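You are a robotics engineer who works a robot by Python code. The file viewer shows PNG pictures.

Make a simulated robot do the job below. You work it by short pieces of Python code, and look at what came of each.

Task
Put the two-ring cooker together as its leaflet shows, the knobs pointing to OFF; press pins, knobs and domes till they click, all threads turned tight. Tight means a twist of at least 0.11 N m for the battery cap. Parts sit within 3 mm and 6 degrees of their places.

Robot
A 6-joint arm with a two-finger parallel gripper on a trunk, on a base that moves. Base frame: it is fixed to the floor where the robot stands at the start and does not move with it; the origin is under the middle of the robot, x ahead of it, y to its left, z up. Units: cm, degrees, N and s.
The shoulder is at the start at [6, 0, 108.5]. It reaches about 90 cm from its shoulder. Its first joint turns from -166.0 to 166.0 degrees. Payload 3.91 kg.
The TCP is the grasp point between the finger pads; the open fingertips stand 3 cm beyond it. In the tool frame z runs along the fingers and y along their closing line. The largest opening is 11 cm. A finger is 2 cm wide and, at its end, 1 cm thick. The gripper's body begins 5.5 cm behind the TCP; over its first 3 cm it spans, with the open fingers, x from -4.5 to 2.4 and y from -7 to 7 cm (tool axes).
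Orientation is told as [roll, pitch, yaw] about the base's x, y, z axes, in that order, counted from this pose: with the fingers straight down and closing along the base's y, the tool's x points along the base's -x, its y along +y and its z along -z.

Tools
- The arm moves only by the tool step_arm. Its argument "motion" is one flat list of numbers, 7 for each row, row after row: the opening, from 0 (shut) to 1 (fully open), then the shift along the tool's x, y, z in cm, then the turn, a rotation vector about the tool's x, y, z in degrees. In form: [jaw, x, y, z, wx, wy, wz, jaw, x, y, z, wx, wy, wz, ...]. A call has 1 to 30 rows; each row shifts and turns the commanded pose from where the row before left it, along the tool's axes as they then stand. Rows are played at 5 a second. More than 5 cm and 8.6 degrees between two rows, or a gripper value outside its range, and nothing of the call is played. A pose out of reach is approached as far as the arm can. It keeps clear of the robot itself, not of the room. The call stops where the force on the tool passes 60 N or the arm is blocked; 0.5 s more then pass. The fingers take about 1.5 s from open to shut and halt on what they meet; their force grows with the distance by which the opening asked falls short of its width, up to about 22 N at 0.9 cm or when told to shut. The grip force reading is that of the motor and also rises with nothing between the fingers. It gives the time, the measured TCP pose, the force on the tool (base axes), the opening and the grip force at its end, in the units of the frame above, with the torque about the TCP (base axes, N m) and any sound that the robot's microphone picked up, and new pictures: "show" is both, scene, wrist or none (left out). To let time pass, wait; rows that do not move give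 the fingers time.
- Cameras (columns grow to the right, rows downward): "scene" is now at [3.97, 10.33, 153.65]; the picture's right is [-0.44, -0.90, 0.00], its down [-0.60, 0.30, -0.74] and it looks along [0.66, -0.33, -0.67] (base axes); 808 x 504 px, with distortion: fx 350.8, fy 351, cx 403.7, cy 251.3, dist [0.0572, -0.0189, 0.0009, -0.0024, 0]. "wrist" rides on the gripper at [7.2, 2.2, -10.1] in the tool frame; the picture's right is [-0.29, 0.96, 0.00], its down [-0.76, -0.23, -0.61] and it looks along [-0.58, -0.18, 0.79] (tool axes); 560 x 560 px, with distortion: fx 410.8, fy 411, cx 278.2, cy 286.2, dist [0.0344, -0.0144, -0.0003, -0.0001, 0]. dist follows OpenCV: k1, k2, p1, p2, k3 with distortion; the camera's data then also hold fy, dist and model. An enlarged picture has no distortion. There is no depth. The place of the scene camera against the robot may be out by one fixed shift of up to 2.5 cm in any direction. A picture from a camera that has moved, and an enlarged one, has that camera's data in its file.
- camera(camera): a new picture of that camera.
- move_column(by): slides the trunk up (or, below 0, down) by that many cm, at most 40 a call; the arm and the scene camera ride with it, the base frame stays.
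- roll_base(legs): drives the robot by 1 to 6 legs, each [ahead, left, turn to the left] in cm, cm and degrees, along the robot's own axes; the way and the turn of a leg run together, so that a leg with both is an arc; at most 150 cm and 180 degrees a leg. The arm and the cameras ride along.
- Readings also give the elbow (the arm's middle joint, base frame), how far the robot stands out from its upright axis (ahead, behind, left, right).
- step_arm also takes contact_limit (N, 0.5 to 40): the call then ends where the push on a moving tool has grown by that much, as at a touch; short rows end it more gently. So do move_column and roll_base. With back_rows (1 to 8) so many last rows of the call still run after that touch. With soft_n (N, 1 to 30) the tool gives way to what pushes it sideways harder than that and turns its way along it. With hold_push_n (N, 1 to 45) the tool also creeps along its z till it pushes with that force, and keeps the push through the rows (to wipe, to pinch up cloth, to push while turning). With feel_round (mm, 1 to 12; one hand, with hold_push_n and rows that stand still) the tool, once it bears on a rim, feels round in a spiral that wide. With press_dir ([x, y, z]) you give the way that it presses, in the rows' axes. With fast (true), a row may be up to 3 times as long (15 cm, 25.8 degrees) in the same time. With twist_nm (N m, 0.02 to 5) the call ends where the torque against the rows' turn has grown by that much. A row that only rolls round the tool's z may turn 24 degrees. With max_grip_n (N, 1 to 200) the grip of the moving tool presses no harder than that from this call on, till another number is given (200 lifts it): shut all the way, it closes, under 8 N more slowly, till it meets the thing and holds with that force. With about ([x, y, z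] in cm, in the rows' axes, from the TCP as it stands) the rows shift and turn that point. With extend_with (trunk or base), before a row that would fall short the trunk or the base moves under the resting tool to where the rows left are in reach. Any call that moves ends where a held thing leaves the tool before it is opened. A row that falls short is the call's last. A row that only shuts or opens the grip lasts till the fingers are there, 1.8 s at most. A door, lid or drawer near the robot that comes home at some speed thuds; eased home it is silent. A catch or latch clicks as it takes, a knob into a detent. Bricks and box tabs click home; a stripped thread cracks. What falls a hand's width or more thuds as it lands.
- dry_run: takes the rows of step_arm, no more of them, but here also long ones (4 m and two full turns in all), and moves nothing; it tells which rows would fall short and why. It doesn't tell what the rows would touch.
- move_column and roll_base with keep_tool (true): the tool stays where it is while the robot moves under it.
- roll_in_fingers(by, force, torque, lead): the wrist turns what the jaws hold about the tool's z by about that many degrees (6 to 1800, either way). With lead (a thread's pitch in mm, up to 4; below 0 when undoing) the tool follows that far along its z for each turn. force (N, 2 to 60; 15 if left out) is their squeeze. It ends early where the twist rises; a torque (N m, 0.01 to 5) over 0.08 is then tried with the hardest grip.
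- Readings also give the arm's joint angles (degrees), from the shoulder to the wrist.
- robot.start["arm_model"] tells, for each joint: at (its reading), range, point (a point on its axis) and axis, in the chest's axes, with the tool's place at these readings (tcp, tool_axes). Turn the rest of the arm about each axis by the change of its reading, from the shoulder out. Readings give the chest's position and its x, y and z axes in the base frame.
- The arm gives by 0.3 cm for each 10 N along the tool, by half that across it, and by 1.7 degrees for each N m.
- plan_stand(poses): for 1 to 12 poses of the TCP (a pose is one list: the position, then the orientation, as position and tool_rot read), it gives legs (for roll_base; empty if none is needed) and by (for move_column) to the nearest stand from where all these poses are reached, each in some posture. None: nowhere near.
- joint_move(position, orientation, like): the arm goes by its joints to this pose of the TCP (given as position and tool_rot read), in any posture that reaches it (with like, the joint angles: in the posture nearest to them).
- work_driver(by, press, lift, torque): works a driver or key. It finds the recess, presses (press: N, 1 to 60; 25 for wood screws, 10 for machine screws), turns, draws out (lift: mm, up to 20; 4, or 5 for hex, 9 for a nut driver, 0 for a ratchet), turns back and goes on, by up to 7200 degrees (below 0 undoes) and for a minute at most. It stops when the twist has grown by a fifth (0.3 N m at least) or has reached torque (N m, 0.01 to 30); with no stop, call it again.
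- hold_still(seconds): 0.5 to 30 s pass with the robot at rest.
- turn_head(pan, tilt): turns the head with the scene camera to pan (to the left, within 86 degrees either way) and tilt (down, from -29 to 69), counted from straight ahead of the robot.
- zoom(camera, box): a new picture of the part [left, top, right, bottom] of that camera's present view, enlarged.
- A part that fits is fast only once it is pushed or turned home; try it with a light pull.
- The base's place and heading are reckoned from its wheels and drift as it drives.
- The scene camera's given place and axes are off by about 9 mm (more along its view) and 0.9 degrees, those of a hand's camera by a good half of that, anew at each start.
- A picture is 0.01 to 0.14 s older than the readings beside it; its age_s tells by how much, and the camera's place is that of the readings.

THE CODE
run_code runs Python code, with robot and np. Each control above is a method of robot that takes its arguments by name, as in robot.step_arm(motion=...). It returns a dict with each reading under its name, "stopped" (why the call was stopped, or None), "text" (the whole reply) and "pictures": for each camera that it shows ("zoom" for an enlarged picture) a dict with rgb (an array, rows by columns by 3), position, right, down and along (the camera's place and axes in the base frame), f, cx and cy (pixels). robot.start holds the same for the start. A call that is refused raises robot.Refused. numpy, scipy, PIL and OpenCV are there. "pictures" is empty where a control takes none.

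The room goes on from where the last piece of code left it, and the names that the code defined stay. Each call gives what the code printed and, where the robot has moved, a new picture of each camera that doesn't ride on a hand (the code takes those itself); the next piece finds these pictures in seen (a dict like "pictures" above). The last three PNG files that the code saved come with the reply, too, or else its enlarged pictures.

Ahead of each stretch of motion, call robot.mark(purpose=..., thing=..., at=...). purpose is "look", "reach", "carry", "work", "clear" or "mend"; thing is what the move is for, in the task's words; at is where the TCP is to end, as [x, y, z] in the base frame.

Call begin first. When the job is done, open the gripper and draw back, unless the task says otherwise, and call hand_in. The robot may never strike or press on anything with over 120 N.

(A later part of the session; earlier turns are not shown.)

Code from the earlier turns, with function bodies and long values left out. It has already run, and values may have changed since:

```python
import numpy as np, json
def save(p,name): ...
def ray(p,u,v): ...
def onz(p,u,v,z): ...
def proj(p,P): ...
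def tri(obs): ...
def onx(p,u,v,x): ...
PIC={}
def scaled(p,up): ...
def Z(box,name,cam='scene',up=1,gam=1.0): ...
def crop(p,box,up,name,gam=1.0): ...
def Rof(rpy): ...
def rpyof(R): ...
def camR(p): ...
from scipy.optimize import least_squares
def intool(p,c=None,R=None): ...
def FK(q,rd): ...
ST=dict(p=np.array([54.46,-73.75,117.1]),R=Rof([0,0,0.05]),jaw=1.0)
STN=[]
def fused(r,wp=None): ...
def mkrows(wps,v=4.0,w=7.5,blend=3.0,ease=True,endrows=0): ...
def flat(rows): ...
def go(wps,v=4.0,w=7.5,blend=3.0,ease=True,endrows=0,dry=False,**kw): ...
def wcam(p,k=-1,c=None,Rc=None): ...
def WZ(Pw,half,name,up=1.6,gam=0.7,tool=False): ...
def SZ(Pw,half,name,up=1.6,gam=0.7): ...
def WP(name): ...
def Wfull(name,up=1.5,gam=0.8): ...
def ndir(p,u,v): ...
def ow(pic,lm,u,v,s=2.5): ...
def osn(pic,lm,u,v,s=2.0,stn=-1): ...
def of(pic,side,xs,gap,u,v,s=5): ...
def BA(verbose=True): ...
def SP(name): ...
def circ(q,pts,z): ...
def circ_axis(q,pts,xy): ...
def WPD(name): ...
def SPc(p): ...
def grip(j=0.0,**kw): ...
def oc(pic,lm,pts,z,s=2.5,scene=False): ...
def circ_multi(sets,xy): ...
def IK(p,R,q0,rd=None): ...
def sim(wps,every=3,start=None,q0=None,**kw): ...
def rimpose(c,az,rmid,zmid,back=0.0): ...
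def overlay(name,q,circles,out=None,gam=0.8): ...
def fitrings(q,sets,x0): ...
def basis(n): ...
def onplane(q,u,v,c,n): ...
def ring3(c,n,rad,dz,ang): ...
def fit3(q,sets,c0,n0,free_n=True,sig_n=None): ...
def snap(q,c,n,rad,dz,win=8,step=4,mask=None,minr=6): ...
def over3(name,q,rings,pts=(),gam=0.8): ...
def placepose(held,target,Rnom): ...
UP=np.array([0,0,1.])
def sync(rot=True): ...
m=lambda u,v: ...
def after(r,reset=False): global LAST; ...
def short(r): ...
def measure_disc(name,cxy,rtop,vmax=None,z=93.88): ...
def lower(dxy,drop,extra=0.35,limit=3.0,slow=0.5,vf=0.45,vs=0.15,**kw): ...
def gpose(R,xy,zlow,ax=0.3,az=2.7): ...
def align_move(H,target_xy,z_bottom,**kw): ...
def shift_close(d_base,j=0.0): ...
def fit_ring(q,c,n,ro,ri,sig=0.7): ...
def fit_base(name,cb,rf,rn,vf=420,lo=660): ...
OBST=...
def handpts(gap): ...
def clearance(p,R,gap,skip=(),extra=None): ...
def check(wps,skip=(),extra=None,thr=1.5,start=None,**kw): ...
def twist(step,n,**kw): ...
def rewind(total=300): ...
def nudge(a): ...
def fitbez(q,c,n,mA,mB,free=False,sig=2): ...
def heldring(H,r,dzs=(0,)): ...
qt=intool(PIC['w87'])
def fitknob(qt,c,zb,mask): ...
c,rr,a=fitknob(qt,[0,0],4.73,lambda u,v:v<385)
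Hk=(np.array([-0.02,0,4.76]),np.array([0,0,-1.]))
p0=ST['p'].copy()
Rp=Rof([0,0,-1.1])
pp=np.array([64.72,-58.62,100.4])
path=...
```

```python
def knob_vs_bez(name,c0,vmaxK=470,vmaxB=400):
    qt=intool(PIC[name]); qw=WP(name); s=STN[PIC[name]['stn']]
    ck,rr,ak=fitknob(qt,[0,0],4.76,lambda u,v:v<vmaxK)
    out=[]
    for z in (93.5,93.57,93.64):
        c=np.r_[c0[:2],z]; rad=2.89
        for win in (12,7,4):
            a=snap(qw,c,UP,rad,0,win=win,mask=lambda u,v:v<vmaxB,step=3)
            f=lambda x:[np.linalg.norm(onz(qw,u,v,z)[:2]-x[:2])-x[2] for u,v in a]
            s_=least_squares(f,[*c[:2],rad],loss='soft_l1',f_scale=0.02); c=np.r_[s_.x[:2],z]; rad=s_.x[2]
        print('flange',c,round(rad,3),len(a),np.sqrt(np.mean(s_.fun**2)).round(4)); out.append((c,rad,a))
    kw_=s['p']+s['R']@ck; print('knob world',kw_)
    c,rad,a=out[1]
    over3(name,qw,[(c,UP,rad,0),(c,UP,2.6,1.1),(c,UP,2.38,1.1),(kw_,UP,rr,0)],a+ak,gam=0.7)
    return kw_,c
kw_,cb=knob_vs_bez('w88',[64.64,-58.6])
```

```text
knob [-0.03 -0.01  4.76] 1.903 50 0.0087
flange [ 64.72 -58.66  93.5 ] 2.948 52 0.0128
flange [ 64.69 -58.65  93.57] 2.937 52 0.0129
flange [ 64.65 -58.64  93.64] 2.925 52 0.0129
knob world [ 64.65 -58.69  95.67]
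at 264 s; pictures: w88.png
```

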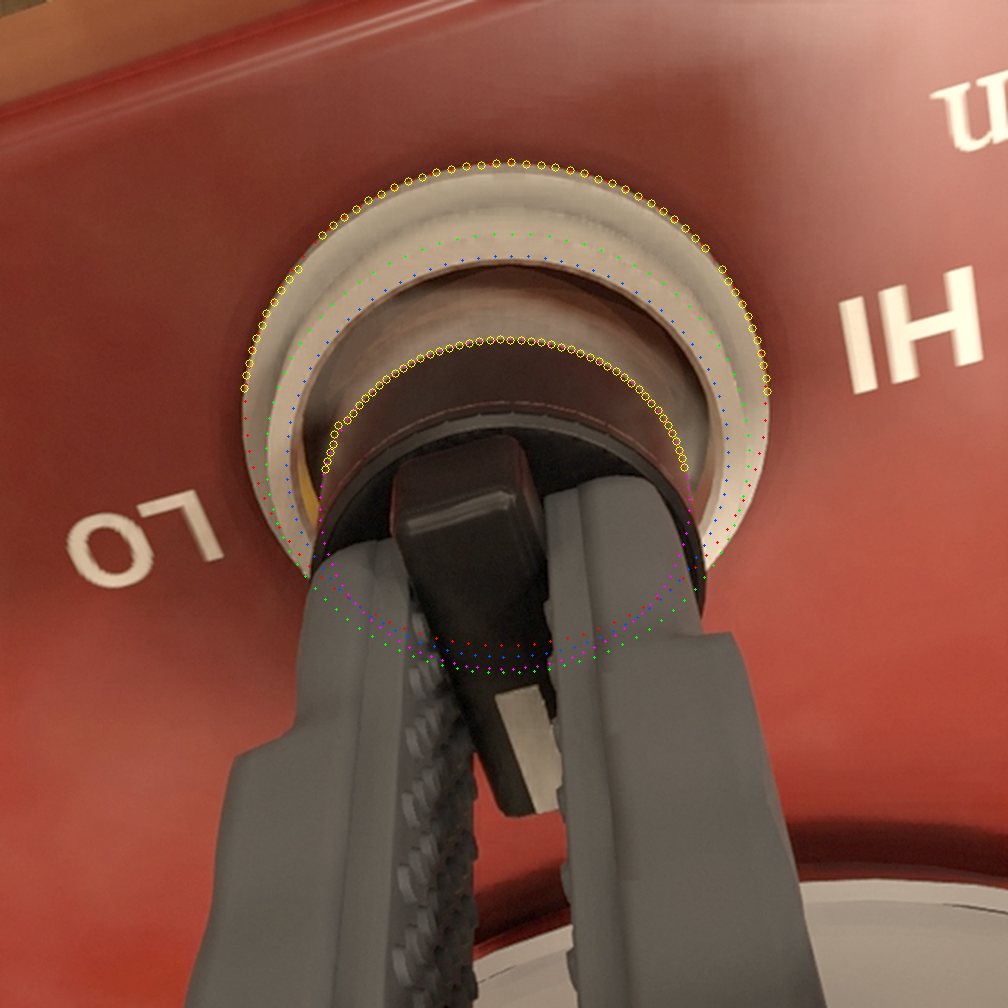

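```python
def press(steps,limit,dxy=(0,0),**kw):
    R=ST['R']; j=ST['jaw']; rows=[]
    for i,dz in enumerate(steps):
        dv=np.r_[np.array(dxy,float)*(1 if i==0 else 0),-dz]; rows.append([j,*(R.T@dv),0,0,0])
    r=robot.step_arm(motion=flat(rows),contact_limit=limit,**kw); ST['p']=ST['p']+np.r_[dxy,-sum(steps)]
    short(r); after(r,reset=bool(r['stopped'])); return r
robot.mark(purpose='work',thing='knob',at=[64.62,-58.68,98.65])
r=press([0.2,0.17,0.17,0.2,0.3,0.3,0.3,0.25,0.2,0.2],14,dxy=(0.01,0))
s=STN[-1]; print('knob bottom',s['p']+s['R']@Hk[0])
WZ([0,0,5.0],125,'w89',up=1.8,gam=0.7,tool=True)
```

```text
time=266.4 | wrist_force=[-1.7, -0.8, 2.0] | wrist_torque=[-0.06, 0.05, 0.0] | finger_gap=1.11 | grip_force=22.3 | joint angles=[25.9, 21.4, 0.0, 109.6, 0.2, 49.0, -25.2] | chest z 108.5 | ['heard: snap', "stopped in row 10: the force on the tool changed by as much as was asked; the commanded pose now lies on the row's line, as far along as the tool got"]
stn 89 cmd [ 64.69 -58.65  98.67] [ 0.   0.  -1.1] meas [ 64.69 -58.65  98.67] [ 0.07  0.03 -0.69]
knob bottom [ 64.7  -58.65  93.91]
at 266 s; pictures: scene, w89.png
```

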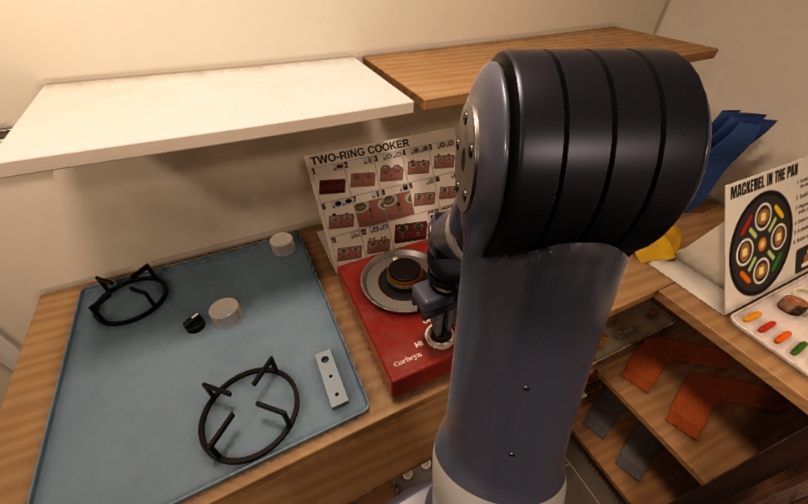

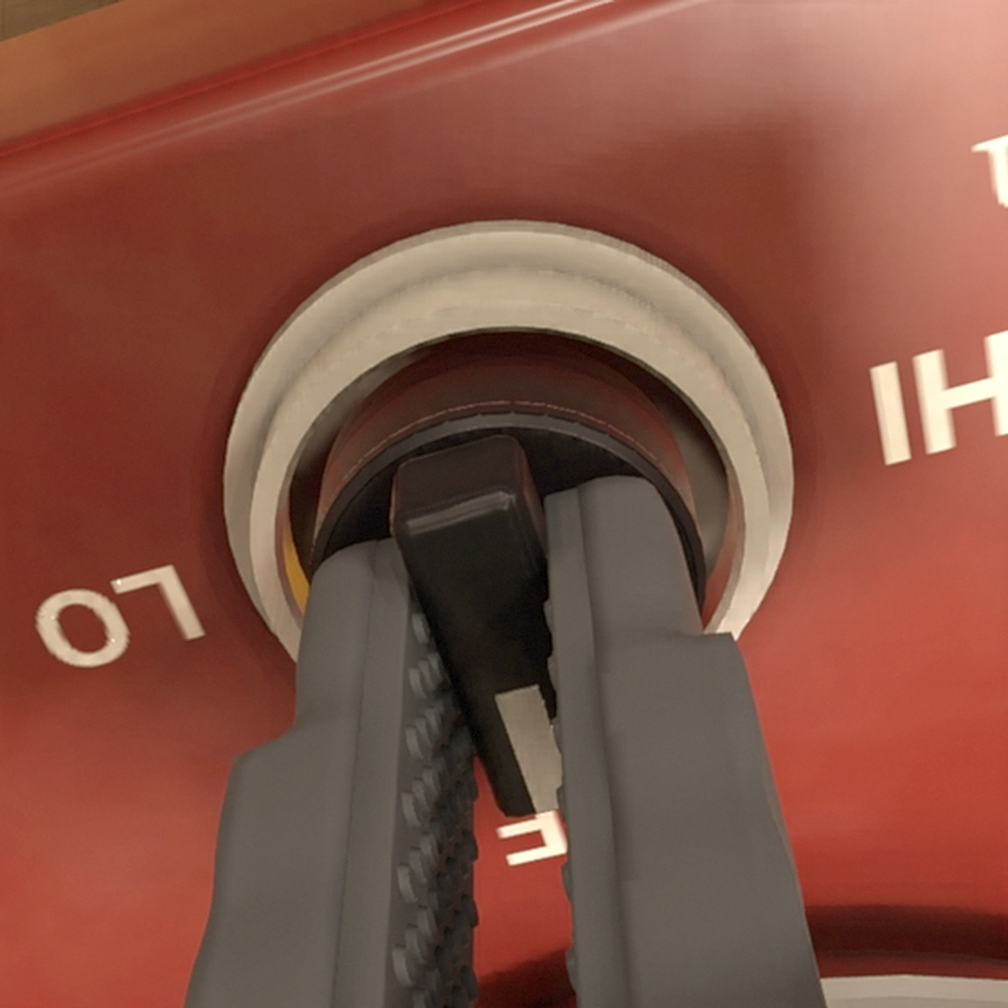

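```python
r=go([(ST['p']+[0,0,0.33],None,0)],v=0.6,endrows=2)
```

```text
time=267.3 | wrist_force=[-0.5, -0.6, -0.3] | wrist_torque=[-0.04, 0.01, -0.02] | finger_gap=1.11 | grip_force=22.0 | joint angles=[25.9, 20.7, 0.0, 109.6, 0.3, 49.5, -25.3] | chest z 108.53 | ['mean force: [0.86, -0.53, -2.45]', 'heard: pop']
stn 90 cmd [ 64.69 -58.65  99.  ] [ 0.   0.  -1.1] meas [ 64.61 -58.59  99.09] [ 0.09 -0.21 -0.65]
at 267 s; pictures: scene
```

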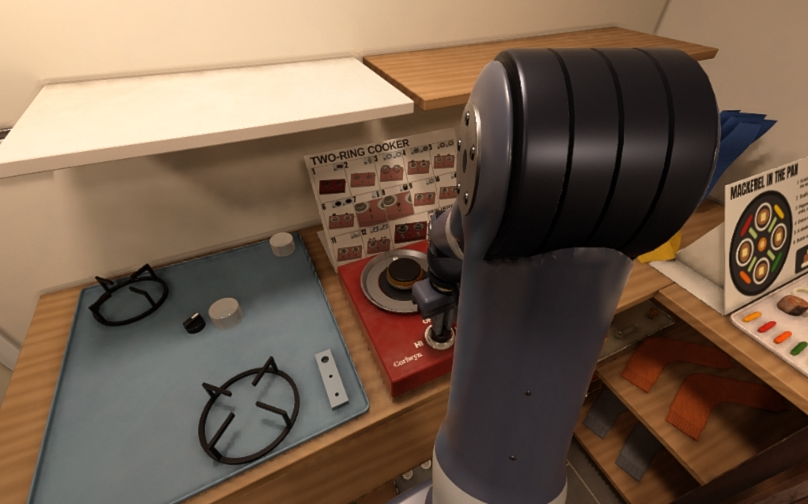

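```python
robot.mark(purpose='mend',thing='knob',at=[64.65,-58.65,98.65])
r=go([(ST['p']+[0,0,1.15],None,0)],v=0.7)
s=STN[-1]; print('knob bottom',s['p']+s['R']@Hk[0])
WZ([0,0,5.0],125,'w91',up=1.8,gam=0.7,tool=True)
kw_,cb=knob_vs_bez('w91',[64.64,-58.6])
```

```text
time=268.2 | wrist_force=[-0.1, 0.4, 0.3] | wrist_torque=[0.01, 0.01, 0.01] | finger_gap=1.11 | grip_force=21.9 | joint angles=[25.9, 19.4, 0.0, 108.8, 0.3, 51.7, -25.3] | chest z 108.51 | []
stn 91 cmd [ 64.69 -58.65 100.15] [ 0.   0.  -1.1] meas [ 64.66 -58.61 100.16] [ 0.08 -0.14 -0.7 ]
knob bottom [ 64.7  -58.61  95.4 ]
knob [-0.02 -0.01  4.76] 1.896 49 0.0077
flange [ 64.73 -58.6   93.5 ] 2.944 51 0.0113
flange [ 64.7  -58.59  93.57] 2.932 51 0.0112
flange [ 64.67 -58.58  93.64] 2.921 51 0.0112
knob world [ 64.69 -58.62  95.4 ]
at 268 s; pictures: scene, w91.png
```

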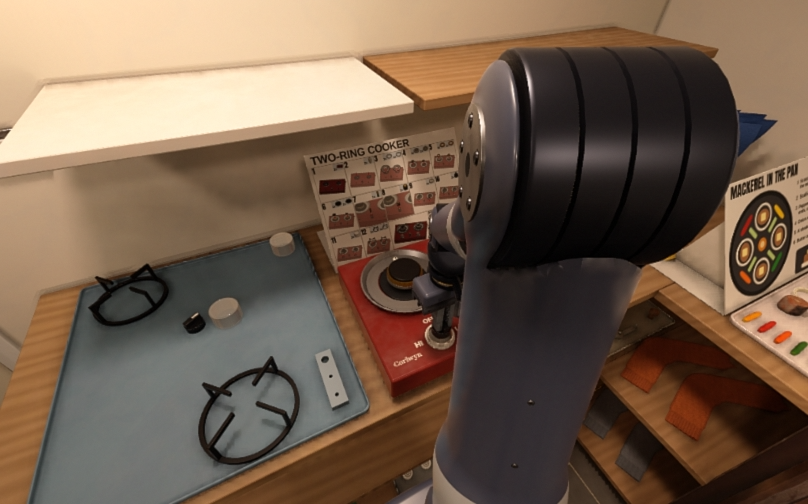

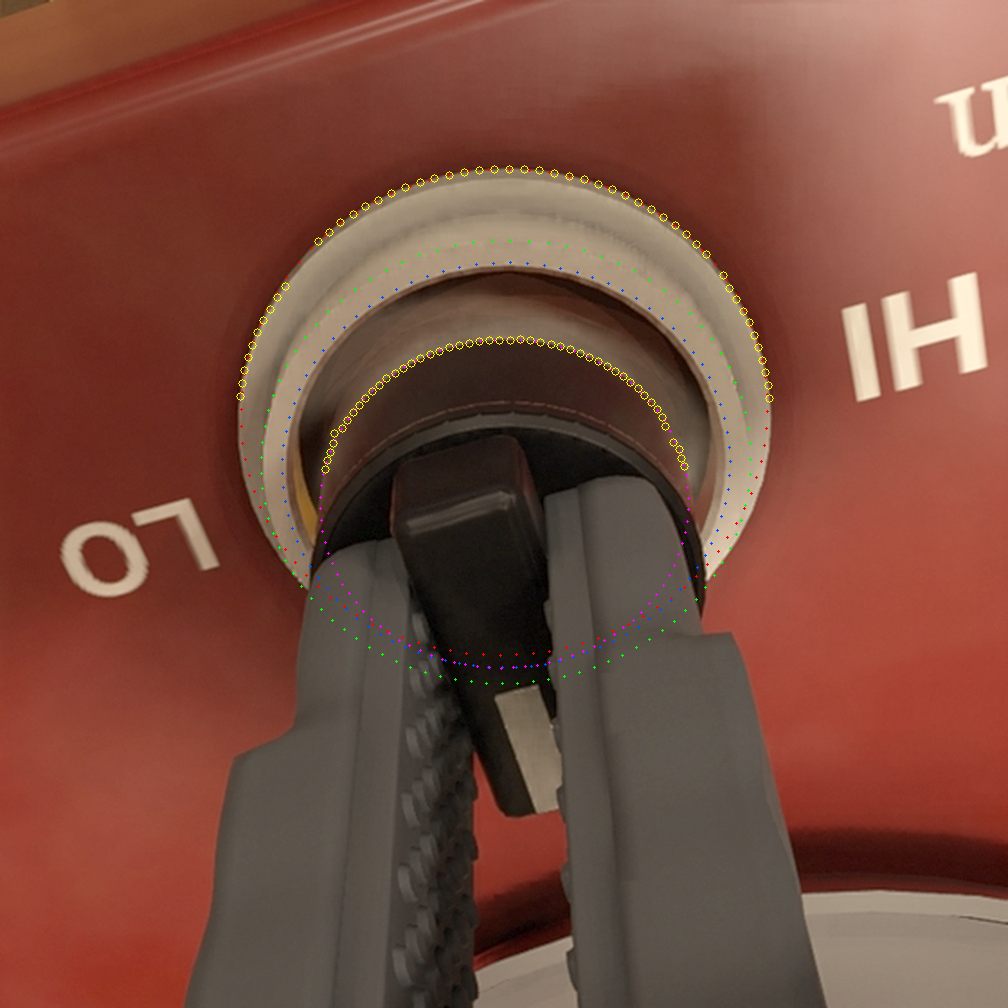

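```python
robot.mark(purpose='work',thing='knob',at=[64.65,-58.63,98.65])
r=press([0.17,0.2,0.3,0.3,0.3,0.25,0.2,0.2,0.15],14,dxy=(-0.02,-0.01))
s=STN[-1]; print('knob bottom',s['p']+s['R']@Hk[0])
```

```text
time=270.7 | wrist_force=[-0.5, -1.4, 0.9] | wrist_torque=[-0.02, -0.04, -0.01] | finger_gap=1.11 | grip_force=22.0 | joint angles=[25.9, 21.3, 0.0, 109.6, 0.2, 49.0, -25.3] | chest z 108.5 | ['heard: snap', "stopped in row 9: the force on the tool changed by as much as was asked; the commanded pose now lies on the row's line, as far along as the tool got"]
stn 92 cmd [ 64.66 -58.68  98.67] [ 0.   0.  -1.1] meas [ 64.66 -58.68  98.67] [ 0.08 -0.05 -0.67]
knob bottom [ 64.68 -58.67  93.91]
at 271 s; pictures: scene
```

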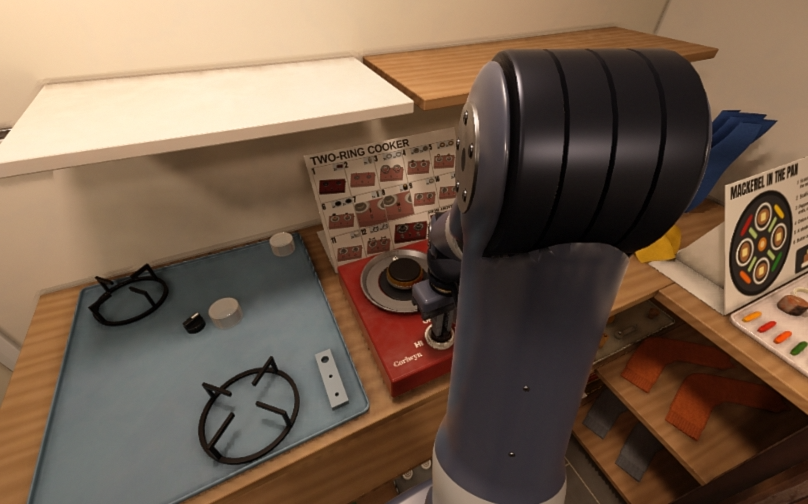

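```python
r=go([(ST['p']+[0,0,0.12],None,0)],v=0.6,endrows=2)
```

```text
time=271.4 | wrist_force=[1.8, -2.5, -1.8] | wrist_torque=[-0.07, -0.02, 0.01] | finger_gap=1.11 | grip_force=22.1 | joint angles=[25.9, 21.2, 0.0, 109.8, 0.2, 48.8, -25.3] | chest z 108.51 | ['mean force: [1.54, -2.18, -2.03]']
stn 93 cmd [ 64.66 -58.68  98.79] [ 0.   0.  -1.1] meas [ 64.66 -58.67  98.67] [ 0.06 -0.08 -0.67]
at 271 s; pictures: scene
```

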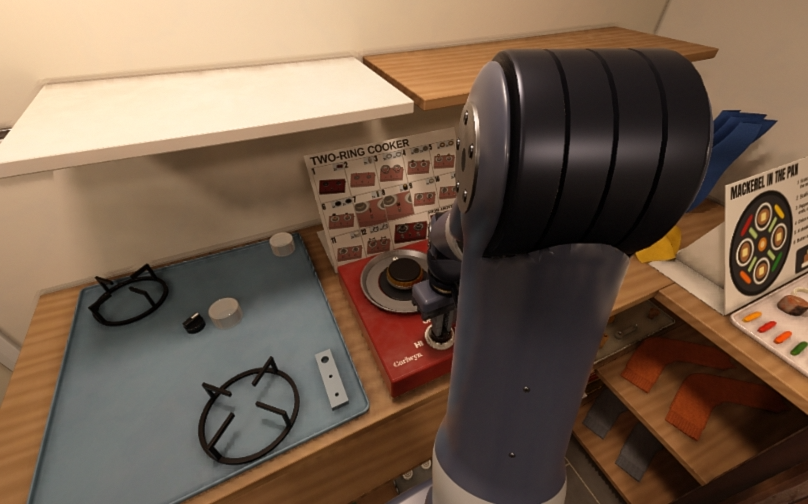

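```python
OBST['knobL']=(64.66,-58.66,1.9,96.75)
p0=ST['p'].copy()
RK=Rof([0,0,-57.5]); pK=np.array([94.97,-14.57,91.5])
ST['jaw']=0.22
path=[(p0+[0,0,3.0],None,0.22),([78,-39,101],Rof([0,0,-25]),0.24),([93.5,-16.5,96],Rof([0,0,-55]),0.24),(pK+[0,0,2.2],RK,0.24),(pK,RK,0.24)]
check(path,skip=('knobL','knobF'),thr=2.5,v=4.5,w=7.8,blend=2.5); sim(path,v=4.5,w=7.8,blend=2.5,every=3); ST['jaw']=0
```

```text
('finger', 'spL') 1.27 at 0 / 42 [ 64.66 -58.68  99.53]
('finger', 'domeN') 1.48 at 39 / 42 [ 94.94 -14.61  93.11]
('finger', 'bezL') 1.83 at 0 / 42 [ 64.66 -58.68  99.53]
('finger', 'table') 2.1 at 41 / 42 [ 94.97 -14.57  91.5 ]
0 [ 64.71 -58.6  100.92] [ 26.  19. 108.   0.  53. -24.] wrist [ 64.71 -58.6  121.42] err 0.00
3 [ 71.47 -48.63 101.39] [  7.  23. 101.   0.  56.   6.] wrist [ 71.47 -48.63 121.89] err 0.00
6 [ 78.95 -37.62 100.68] [-8. 34. 86.  0. 60. 35.] wrist [ 78.95 -37.62 121.18] err 0.00
9 [ 86.41 -26.8   98.29] [-18.  49.  65.  -0.  67.  59.] wrist [ 86.41 -26.8  118.79] err 0.00
12 [ 93.77 -16.16  95.48] [-25.  70.  29.  -0.  81.  81.] wrist [ 93.77 -16.16 115.98] err 0.00
14 [ 94.97 -14.57  91.5 ] [-26.  77.  21.  -0.  82.  83.] wrist [ 94.97 -14.57 112.  ] err 0.00
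rows 15 max step 14.17661150147853
at 271 s; pictures: none, as the robot has not moved
```

```python
robot.mark(purpose='clear',thing='knob',at=list(map(float,p0+[0,0,3])))
grip(0.22)
robot.mark(purpose='reach',thing='knob',at=[94.97,-14.57,91.1])
r=go(path,v=4.5,w=7.8,blend=2.5,endrows=1)
SZ([64.66,-58.66,94.8],20,'s94',up=1.2,gam=0.6)
WZ([94.99,-14.55,87.8],110,'w94',up=1.8,gam=0.55)
Wfull('w94f',up=1.6,gam=0.6)
```

```text
time=272.5 | wrist_force=[-0.5, -0.8, 0.5] | wrist_torque=[-0.02, -0.04, 0.0] | finger_gap=2.41 | grip_force=0.0 | joint angles=[25.9, 21.1, 0.0, 109.7, 0.1, 49.1, -24.9] | chest z 108.51 | ['mean force: [0.87, -1.17, -0.9]']
time=276.8 | wrist_force=[-1.1, 0.9, 0.0] | wrist_torque=[-0.05, 0.03, 0.02] | finger_gap=2.62 | grip_force=0.1 | joint angles=[-25.8, 75.4, 0.0, 23.8, 0.0, 80.5, 83.4] | chest z 108.47 | []
stn 94 cmd [ 94.97 -14.57  91.5 ] [  0.    0.  -57.5] meas [ 94.69 -14.45  91.64] [  0.1   -0.07 -57.47]
at 277 s; pictures: scene, s94.png, w94.png, w94f.png
```

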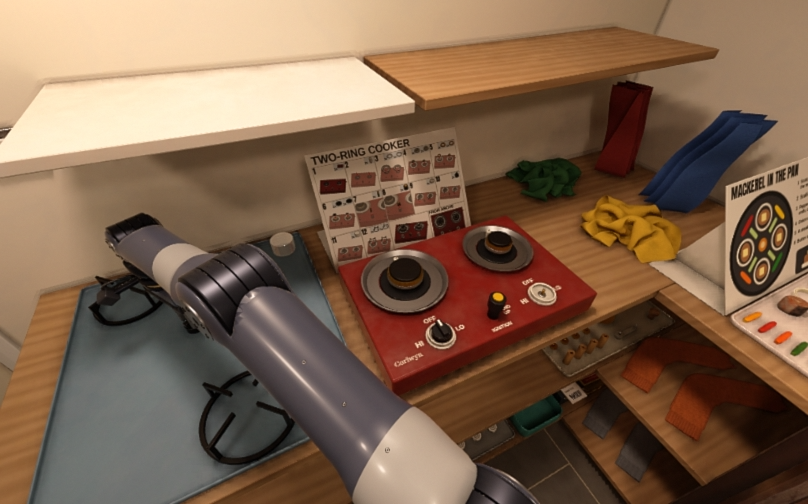

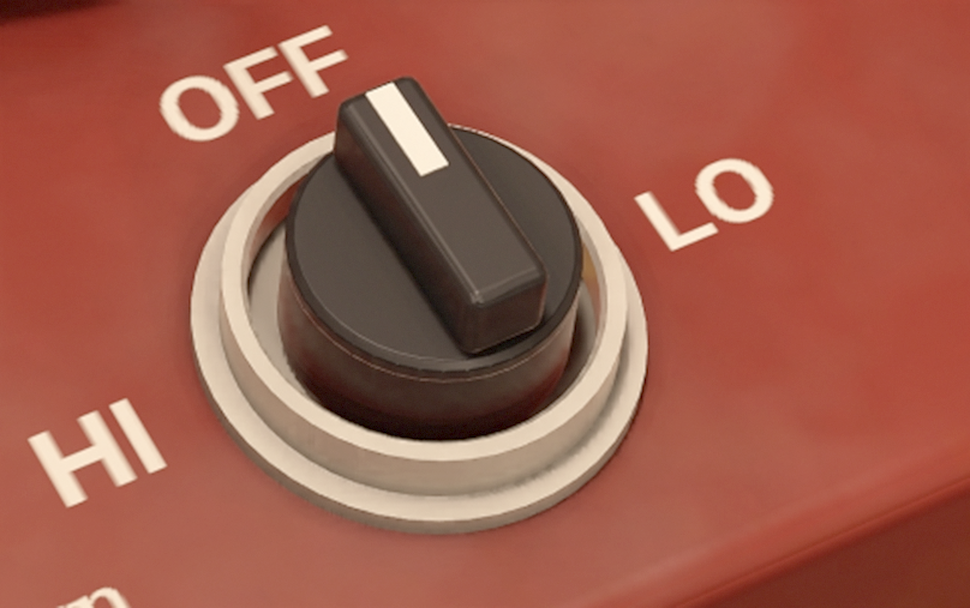

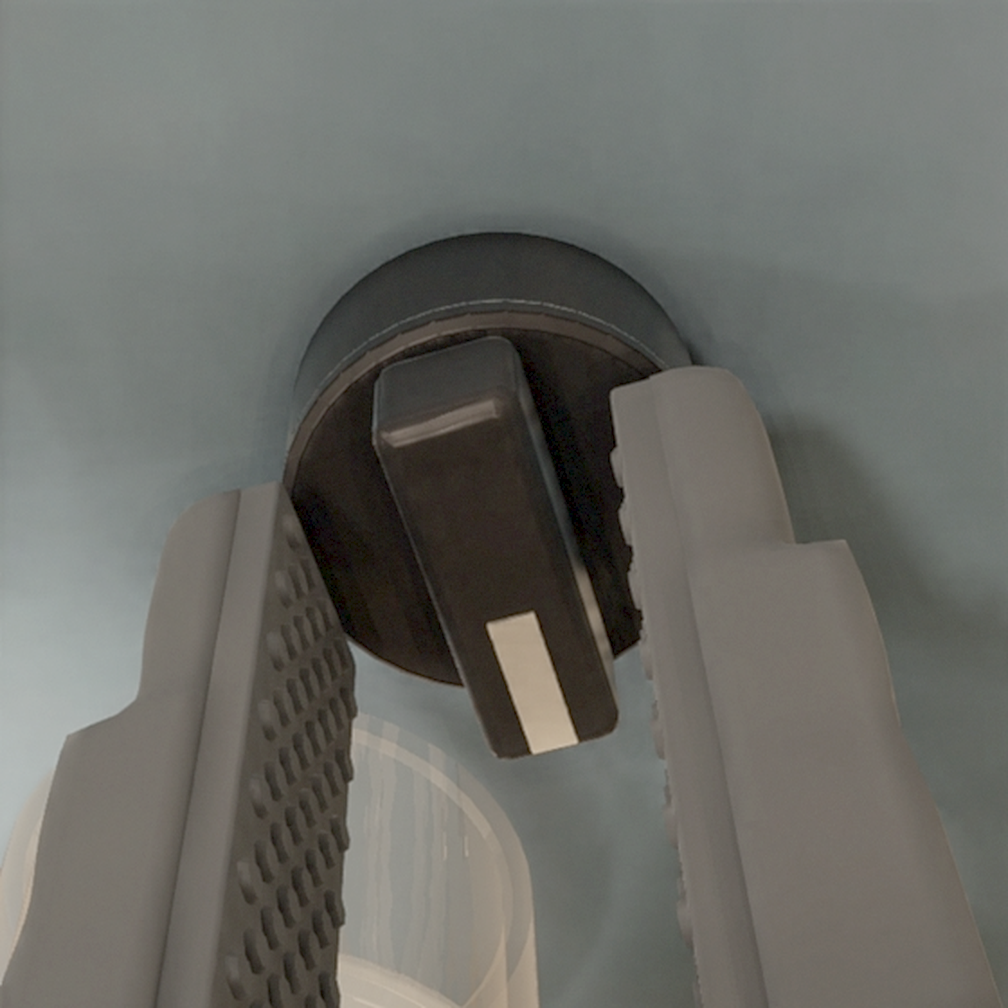

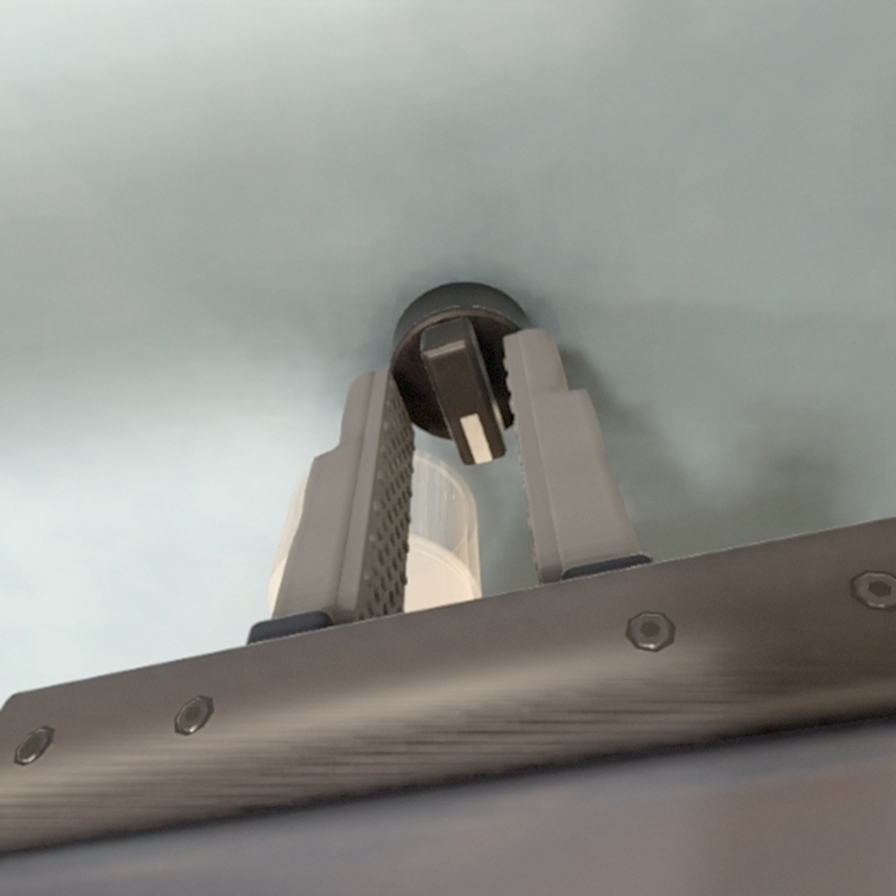

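```python
q=SP('s94'); M=np.array([onz(q,u,v,96.7) for u,v in [(420,176),(448,165),(394,82),(366,92)]]); dv=M[2]+M[3]-M[0]-M[1]; print('left knob az',np.degrees(np.arctan2(dv[1],dv[0])),M.mean(0))
s=STN[-1]; qt=intool(PIC['w94']); zb=s['p'][2]-86.4
c,rr,a=fitknob(qt,[-0.25,0.1],zb,lambda u,v:v<355); cw=s['p']+s['R']@c; print(cw)
q=WP('w94'); M=np.array([onz(q,u,v,89.2) for u,v in [(486,622),(535,612),(578,742),(532,754)]]); dv=M[2]+M[3]-M[0]-M[1]; print(np.degrees(np.arctan2(dv[1],dv[0])),M)
B=np.array([onz(q,u,v,89.2) for u,v in [(388,446),(497,417),(612,733),(500,757)]]); dv=B[2]+B[3]-B[0]-B[1]; print(B.mean(0),np.degrees(np.arctan2(dv[1],dv[0])))
```

```text
left knob az -2.00648320967947 [ 65.59 -58.82  96.7 ]
knob [-0.22  0.14  5.24] 1.896 45 0.005
[ 94.94 -14.56  86.4 ]
-57.43552044790254 [[ 94.89 -14.9   89.2 ]
 [ 95.25 -14.7   89.2 ]
 [ 96.01 -15.89  89.2 ]
 [ 95.67 -16.12  89.2 ]]
[ 94.95 -14.64  89.2 ] -56.48020850573133
at 277 s; pictures: none, as the robot has not moved
```

```python
d=np.array([94.94,-14.58,91.13])-s['p']; dd=ST['R'].T@d
r=robot.step_arm(motion=flat([[0.21,*(dd*0.7),0,0,0],[0.17,*(dd*0.3),0,0,0],[0,0,0,0,0,0,0]]))
ST['p']=ST['p']+d; ST['jaw']=0; short(r); after(r)
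WZ([0,0,3.4],110,'w95',up=1.8,gam=0.55,tool=True)
s=STN[-1]; qt=intool(PIC['w95']); c,rr,a=fitknob(qt,[0,0],s['p'][2]-86.4,lambda u,v:v<385)
over3('w95',qt,[(c,[0,0,-1],rr,0),(c,[0,0,-1],rr,1.45)],a,gam=0.55)
p0=ST['p'].copy(); Rp=Rof([0,0,-1.1]); pp=np.array([64.22,-84.1,100.4])
path=[(p0+[-0.3,0,3.2],None,0),([90,-24,98],Rof([0,0,-50]),0),([80,-45,104.8],Rof([0,0,-33]),0),([70,-72,105.5],Rof([0,0,-10]),0),(pp+[0.7,1.3,2.4],Rp,0),(pp+[0,0,0.9],Rp,0),(pp,Rp,0)]
check(path,skip=('knobF',),gap=1.1,extra=heldring(Hk,1.9),thr=2.5,v=4.5,w=7.8); sim(path,v=4.5,w=7.8)
```

```text
time=278.1 | wrist_force=[0.7, -0.3, 0.5] | wrist_torque=[-0.01, -0.01, -0.01] | finger_gap=1.12 | grip_force=22.4 | joint angles=[-25.6, 76.4, 0.0, 22.7, -0.1, 80.9, 83.2] | chest z 108.47 | []
stn 95 cmd [ 95.22 -14.7   90.99] [  0.    0.  -57.5] meas [ 95.03 -14.69  91.09] [ -0.12  -0.14 -57.52]
knob [0.1  0.   4.69] 1.89 52 0.0046
('held', 'domeN') -0.04 at 3 / 57 [ 94.11 -16.24  94.82]
('held', 'table') 0.58 at 0 / 57 [ 95.15 -14.7   91.74]
('held', 'bezR') 0.94 at 56 / 57 [ 64.22 -84.1  100.4 ]
('held', 'spR') 1.06 at 56 / 57 [ 64.22 -84.1  100.4 ]
('finger', 'domeN') 1.63 at 2 / 57 [ 94.68 -15.2   94.16]
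('held', 'tube') 2.04 at 46 / 57 [ 69.29 -73.48 105.09]
('held', 'cooker') 2.04 at 56 / 57 [ 64.22 -84.1  100.4 ]
('wrist', 'shelf') 2.08 at 17 / 57 [ 85.25 -33.98 101.23]
('finger', 'spR') 2.1 at 56 / 57 [ 64.22 -84.1  100.4 ]
('finger', 'table') 2.34 at 0 / 57 [ 95.15 -14.7   91.74]
('held', 'burL') 2.46 at 33 / 57 [ 76.14 -55.43 105.07]
0 [ 94.99 -14.76  93.18] [-25.  75.  22.   0.  83.  83.] wrist [ 94.99 -14.76 113.68] err 0.00
3 [ 89.68 -24.7   98.2 ] [-19.  54.  54.   0.  71.  68.] wrist [ 89.68 -24.7  118.7 ] err 0.00
6 [ 84.14 -36.31 101.99] [-8. 39. 74.  0. 67. 49.] wrist [ 84.14 -36.31 122.49] err 0.00
9 [ 78.83 -48.16 104.88] [ 6. 29. 84.  0. 66. 25.] wrist [ 78.83 -48.16 125.38] err 0.00
12 [ 74.17 -60.73 105.21] [23. 27. 87.  0. 66. -3.] wrist [ 74.17 -60.73 125.71] err 0.00
15 [ 69.41 -73.21 105.14] [ 40.  31.  82.   0.  67. -31.] wrist [ 69.41 -73.21 125.64] err 0.00
18 [ 64.44 -83.69 101.77] [ 53.  39.  75.   0.  66. -52.] wrist [ 64.44 -83.69 122.27] err 0.00
19 [ 64.22 -84.1  100.4 ] [ 53.  40.  76.   0.  64. -52.] wrist [ 64.22 -84.1  120.9 ] err 0.00
rows 20 max step 12.032791882393724
at 278 s; pictures: scene, w95.png
```

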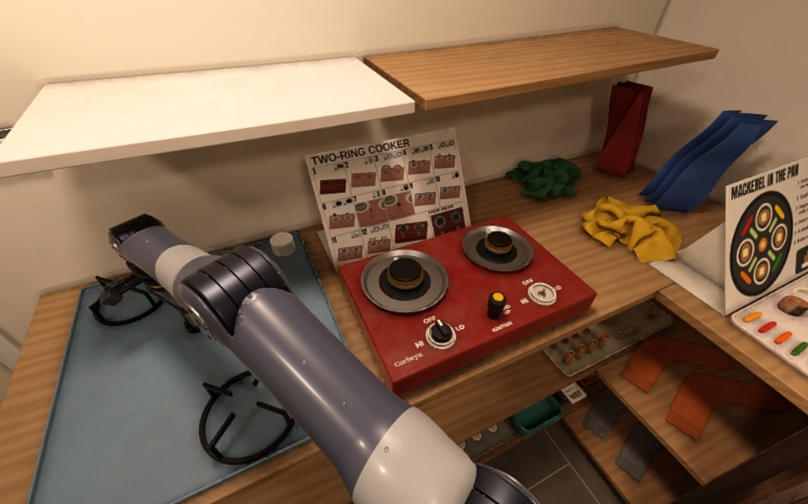

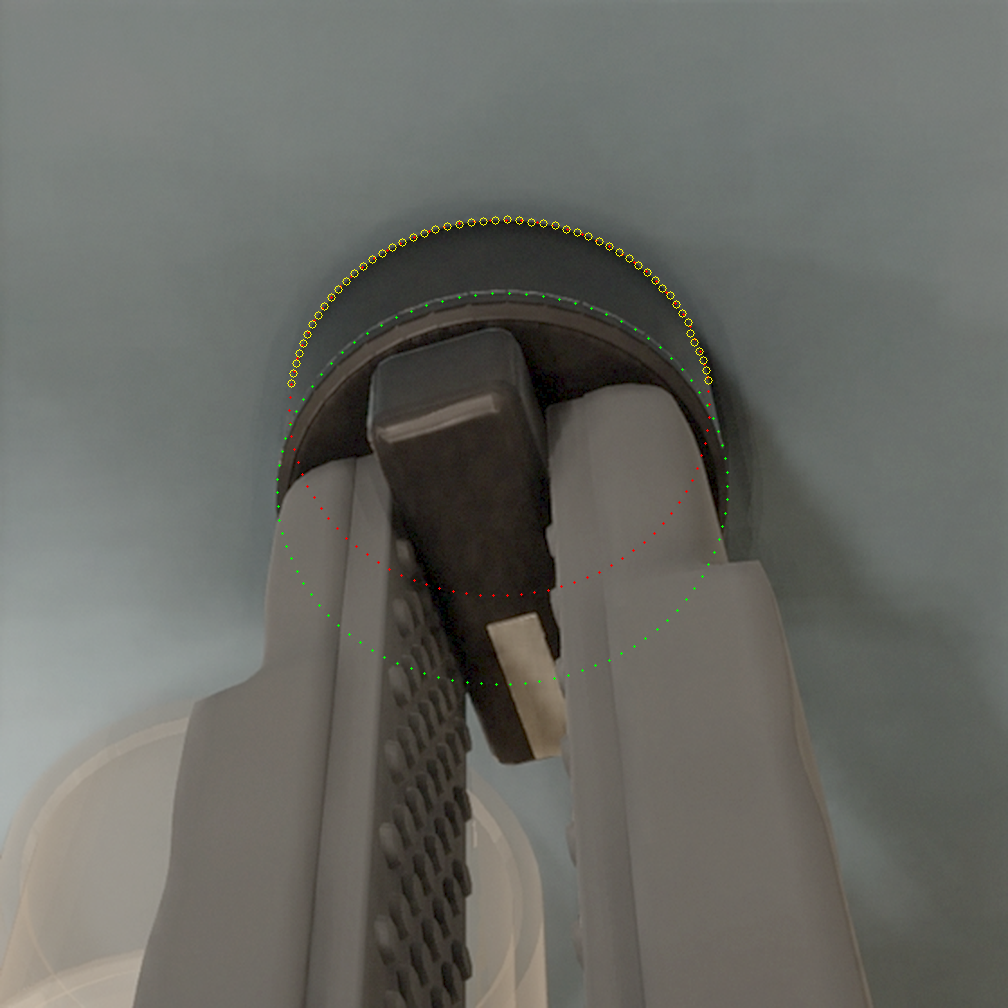

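```python
Hk2=(np.array([0.08,0,4.73]),np.array([0,0,-1.])); pp=np.array([64.3,-84.08,100.4])
path=[(p0+[-0.8,0.2,6],None,0),([87,-27,100],Rof([0,0,-48]),0),([79,-46,104.8],Rof([0,0,-32]),0),([70.3,-72,105.5],Rof([0,0,-10]),0),(pp+[0.7,1.3,2.4],Rp,0),(pp+[0,0,0.9],Rp,0),(pp,Rp,0)]
check(path,skip=('knobF',),gap=1.1,extra=heldring(Hk2,1.9),thr=2.5,v=4.5,w=7.8,blend=2.5); sim(path,v=4.5,w=7.8,blend=2.5,every=5)
```

```text
('held', 'table') 0.61 at 0 / 58 [ 95.12 -14.68  91.74]
('held', 'bezR') 0.97 at 57 / 58 [ 64.3  -84.08 100.4 ]
('held', 'spR') 1.09 at 57 / 58 [ 64.3  -84.08 100.4 ]
('held', 'domeN') 1.64 at 0 / 58 [ 95.12 -14.68  91.74]
('finger', 'domeN') 1.74 at 0 / 58 [ 95.12 -14.68  91.74]
('held', 'cooker') 2.07 at 57 / 58 [ 64.3  -84.08 100.4 ]
('finger', 'spR') 2.1 at 57 / 58 [ 64.3  -84.08 100.4 ]
('held', 'tube') 2.19 at 47 / 58 [ 69.58 -73.45 105.12]
('wrist', 'shelf') 2.22 at 16 / 58 [ 85.59 -30.34 100.84]
('finger', 'table') 2.34 at 0 / 58 [ 95.12 -14.68  91.74]
0 [ 94.93 -14.63  93.15] [-26.  75.  22.   0.  83.  83.] wrist [ 94.93 -14.63 113.65] err 0.00
5 [ 86.02 -29.32 100.59] [-16.  45.  67.   0.  68.  62.] wrist [ 86.02 -29.32 121.09] err 0.00
10 [ 78.   -49.   104.88] [ 7. 28. 86.  0. 66. 23.] wrist [ 78.   -49.   125.38] err 0.00
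15 [ 71.1  -69.62 105.44] [ 35.  29.  84.   0.  67. -23.] wrist [ 71.1  -69.62 125.94] err 0.00
20 [ 64.3  -84.08 100.4 ] [ 53.  40.  75.   0.  64. -52.] wrist [ 64.3  -84.08 120.9 ] err 0.00
rows 21 max step 13.177717889515588
at 278 s; pictures: none, as the robot has not moved
```

```python
robot.mark(purpose='carry',thing='knob',at=[64.25,-84.1,98.65])
r=go(path,v=4.5,w=7.8,blend=2.5,endrows=1); del OBST['knobF']
WZ([0,0,5.0],125,'w96',up=1.8,gam=0.7,tool=True)
kw_,cb=knob_vs_bez('w96',[64.2,-84.1])
```

```text
time=283.4 | wrist_force=[0.8, -0.4, 0.0] | wrist_torque=[0.01, 0.02, -0.01] | finger_gap=1.12 | grip_force=21.8 | joint angles=[53.2, 40.3, 0.0, 75.6, 0.1, 64.4, -52.4] | chest z 108.51 | []
stn 96 cmd [ 64.3  -84.08 100.4 ] [ 0.   0.  -1.1] meas [ 64.32 -83.99 100.34] [ 0.23  0.14 -0.77]
knob [ 0.05 -0.    4.76] 1.902 51 0.0051
flange [ 64.34 -84.11  93.5 ] 2.948 51 0.0143
flange [ 64.3  -84.1   93.57] 2.935 49 0.0166
flange [ 64.28 -84.09  93.64] 2.928 50 0.0171
knob world [ 64.26 -83.98  95.58]
at 283 s; pictures: scene, w96.png
```

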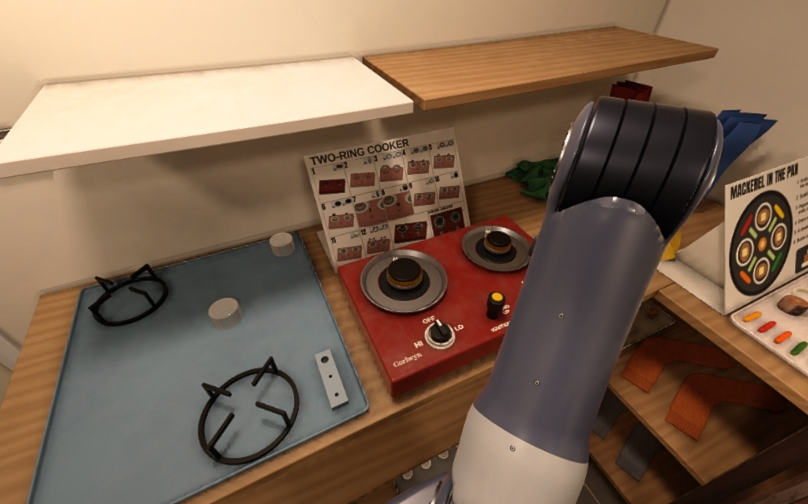

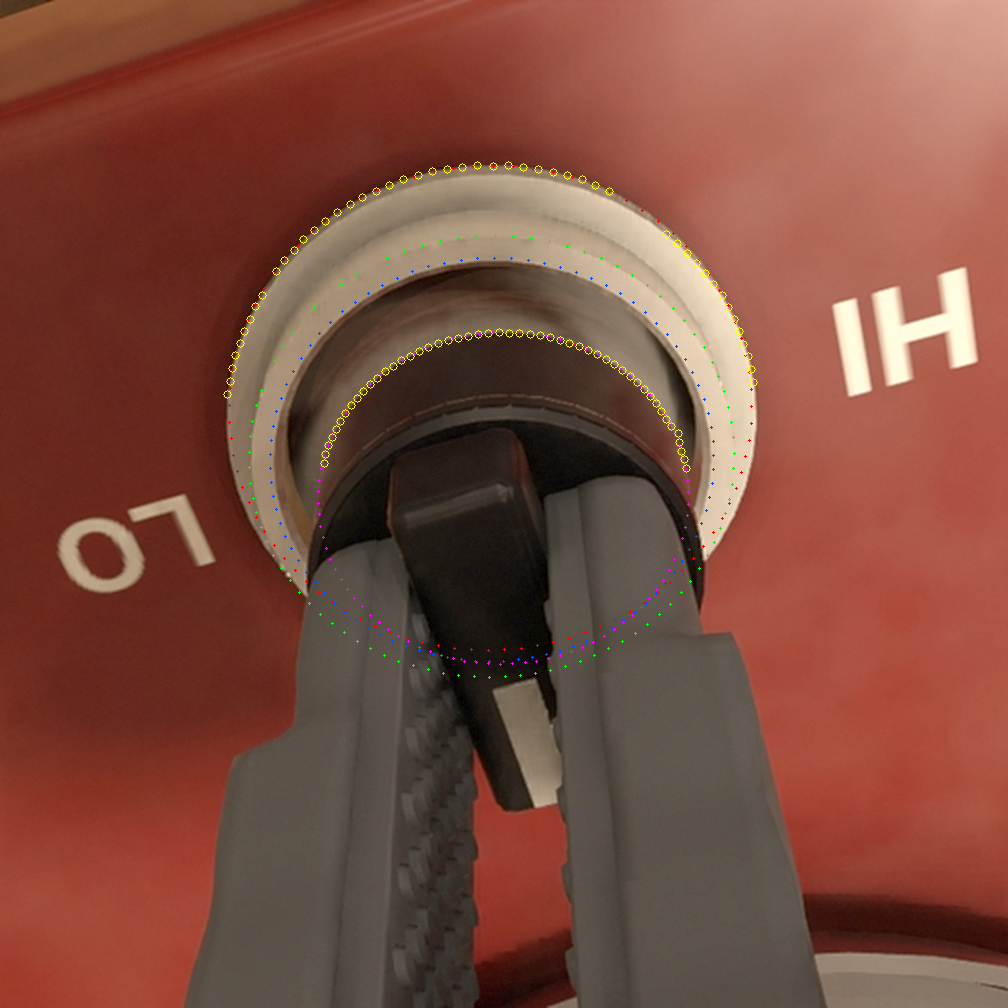

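```python
robot.mark(purpose='work',thing='knob',at=[64.33,-84.1,98.65])
r=press([0.08,0.13,0.15,0.2,0.3,0.3,0.3,0.25,0.2,0.2,0.15],14,dxy=(0.02,-0.11))
s=STN[-1]; print('knob bottom',s['p']+s['R']@Hk2[0])
WZ([0,0,5.0],125,'w97',up=1.8,gam=0.7,tool=True)
```

```text
time=285.8 | wrist_force=[1.3, 1.3, 11.8] | wrist_torque=[0.01, -0.01, -0.01] | finger_gap=1.12 | grip_force=22.0 | joint angles=[53.3, 41.8, 0.0, 76.3, 0.2, 61.9, -52.5] | chest z 108.54 | ['heard: snap']
stn 97 cmd [ 64.32 -84.19  98.14] [ 0.   0.  -1.1] meas [ 64.27 -84.09  98.68] [ 0.07 -0.05 -0.82]
knob bottom [ 64.2  -84.09  93.95]
at 286 s; pictures: scene, w97.png
```

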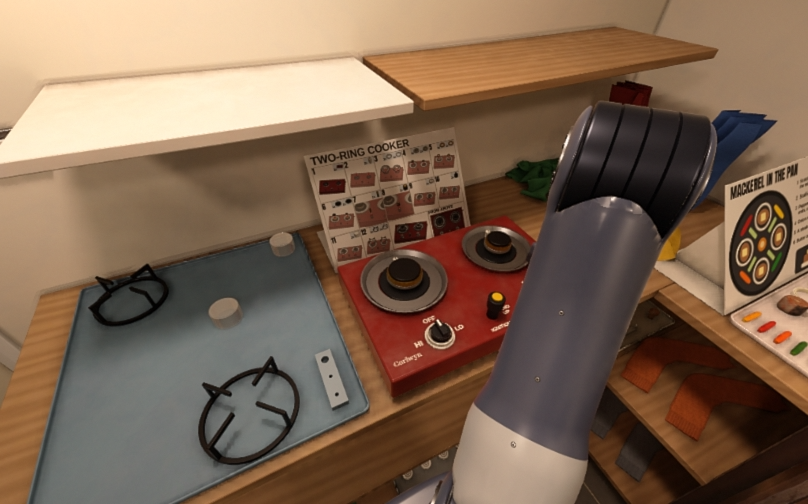

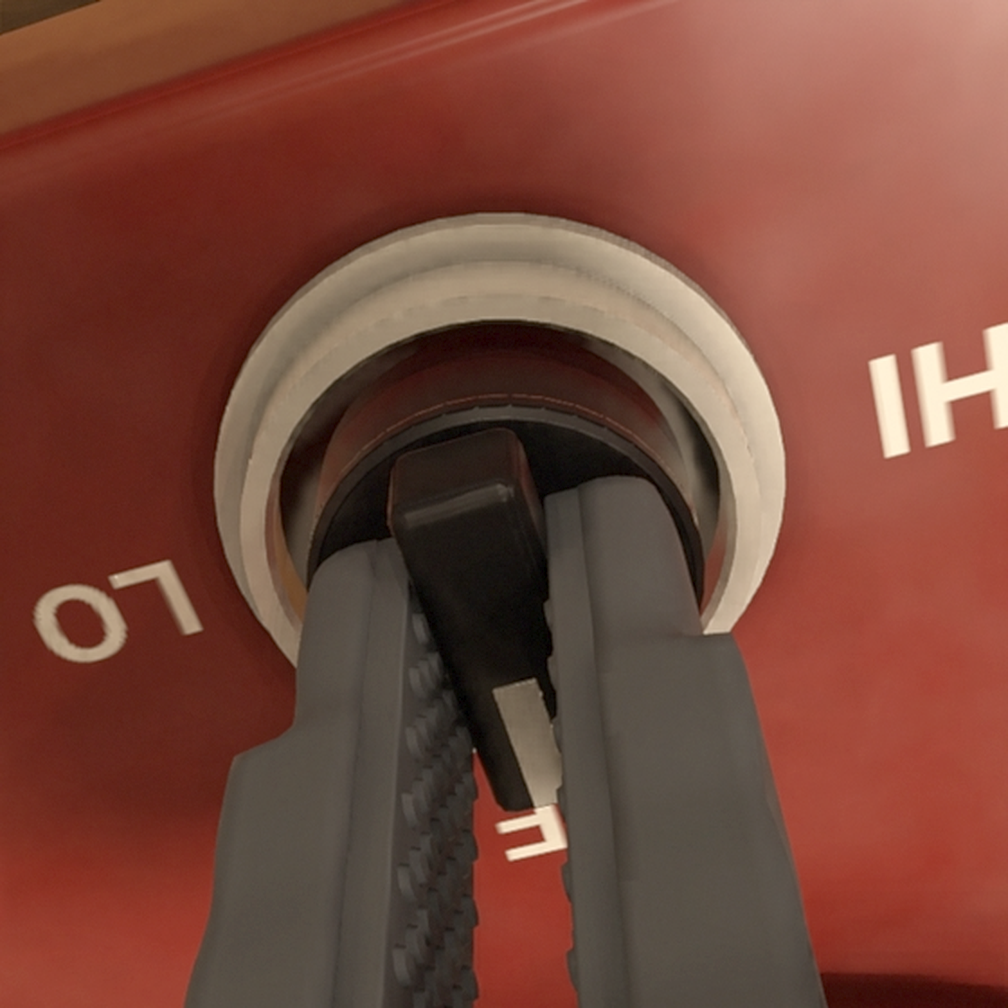

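```python
r=go([(ST['p']+[0,0,0.64],None,0)],v=0.35,endrows=2)
```

```text
time=287.1 | wrist_force=[1.6, 0.0, -1.3] | wrist_torque=[-0.04, -0.07, -0.01] | finger_gap=1.12 | grip_force=22.0 | joint angles=[53.3, 41.7, 0.0, 76.4, 0.2, 62.0, -52.5] | chest z 108.51 | ['mean force: [1.6, 0.29, -1.15]']
stn 98 cmd [ 64.32 -84.19  98.78] [ 0.   0.  -1.1] meas [ 64.28 -84.1   98.68] [ 0.15  0.03 -0.76]
at 287 s; pictures: scene
```

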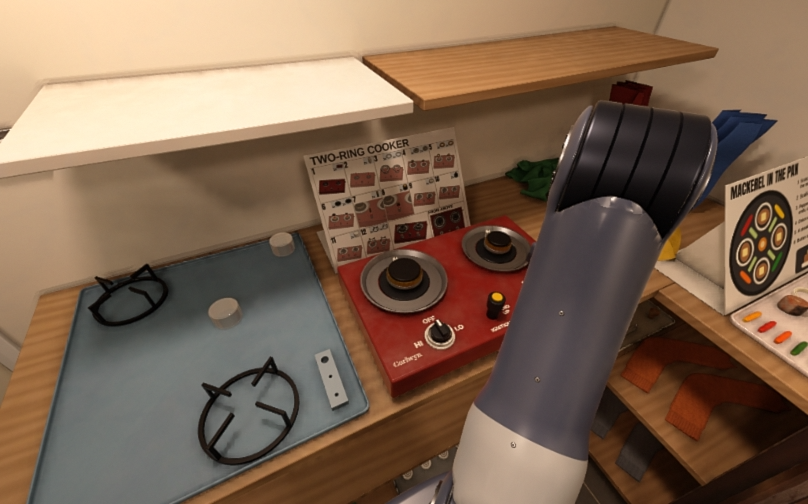

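```python
OBST['knobR']=(64.22,-84.1,1.9,96.75)
SZ([94.35,-21.15,88.2],20,'sd1',up=1.3,gam=0.9)
SZ([112.4,-37.25,88.2],17,'sd2',up=1.3,gam=0.9)
p=Z([325,225,395,265],'lf2','scene',up=2.0,gam=0.9)
```

```text
at 287 s; pictures: sd1.png, sd2.png, lf2.png
```

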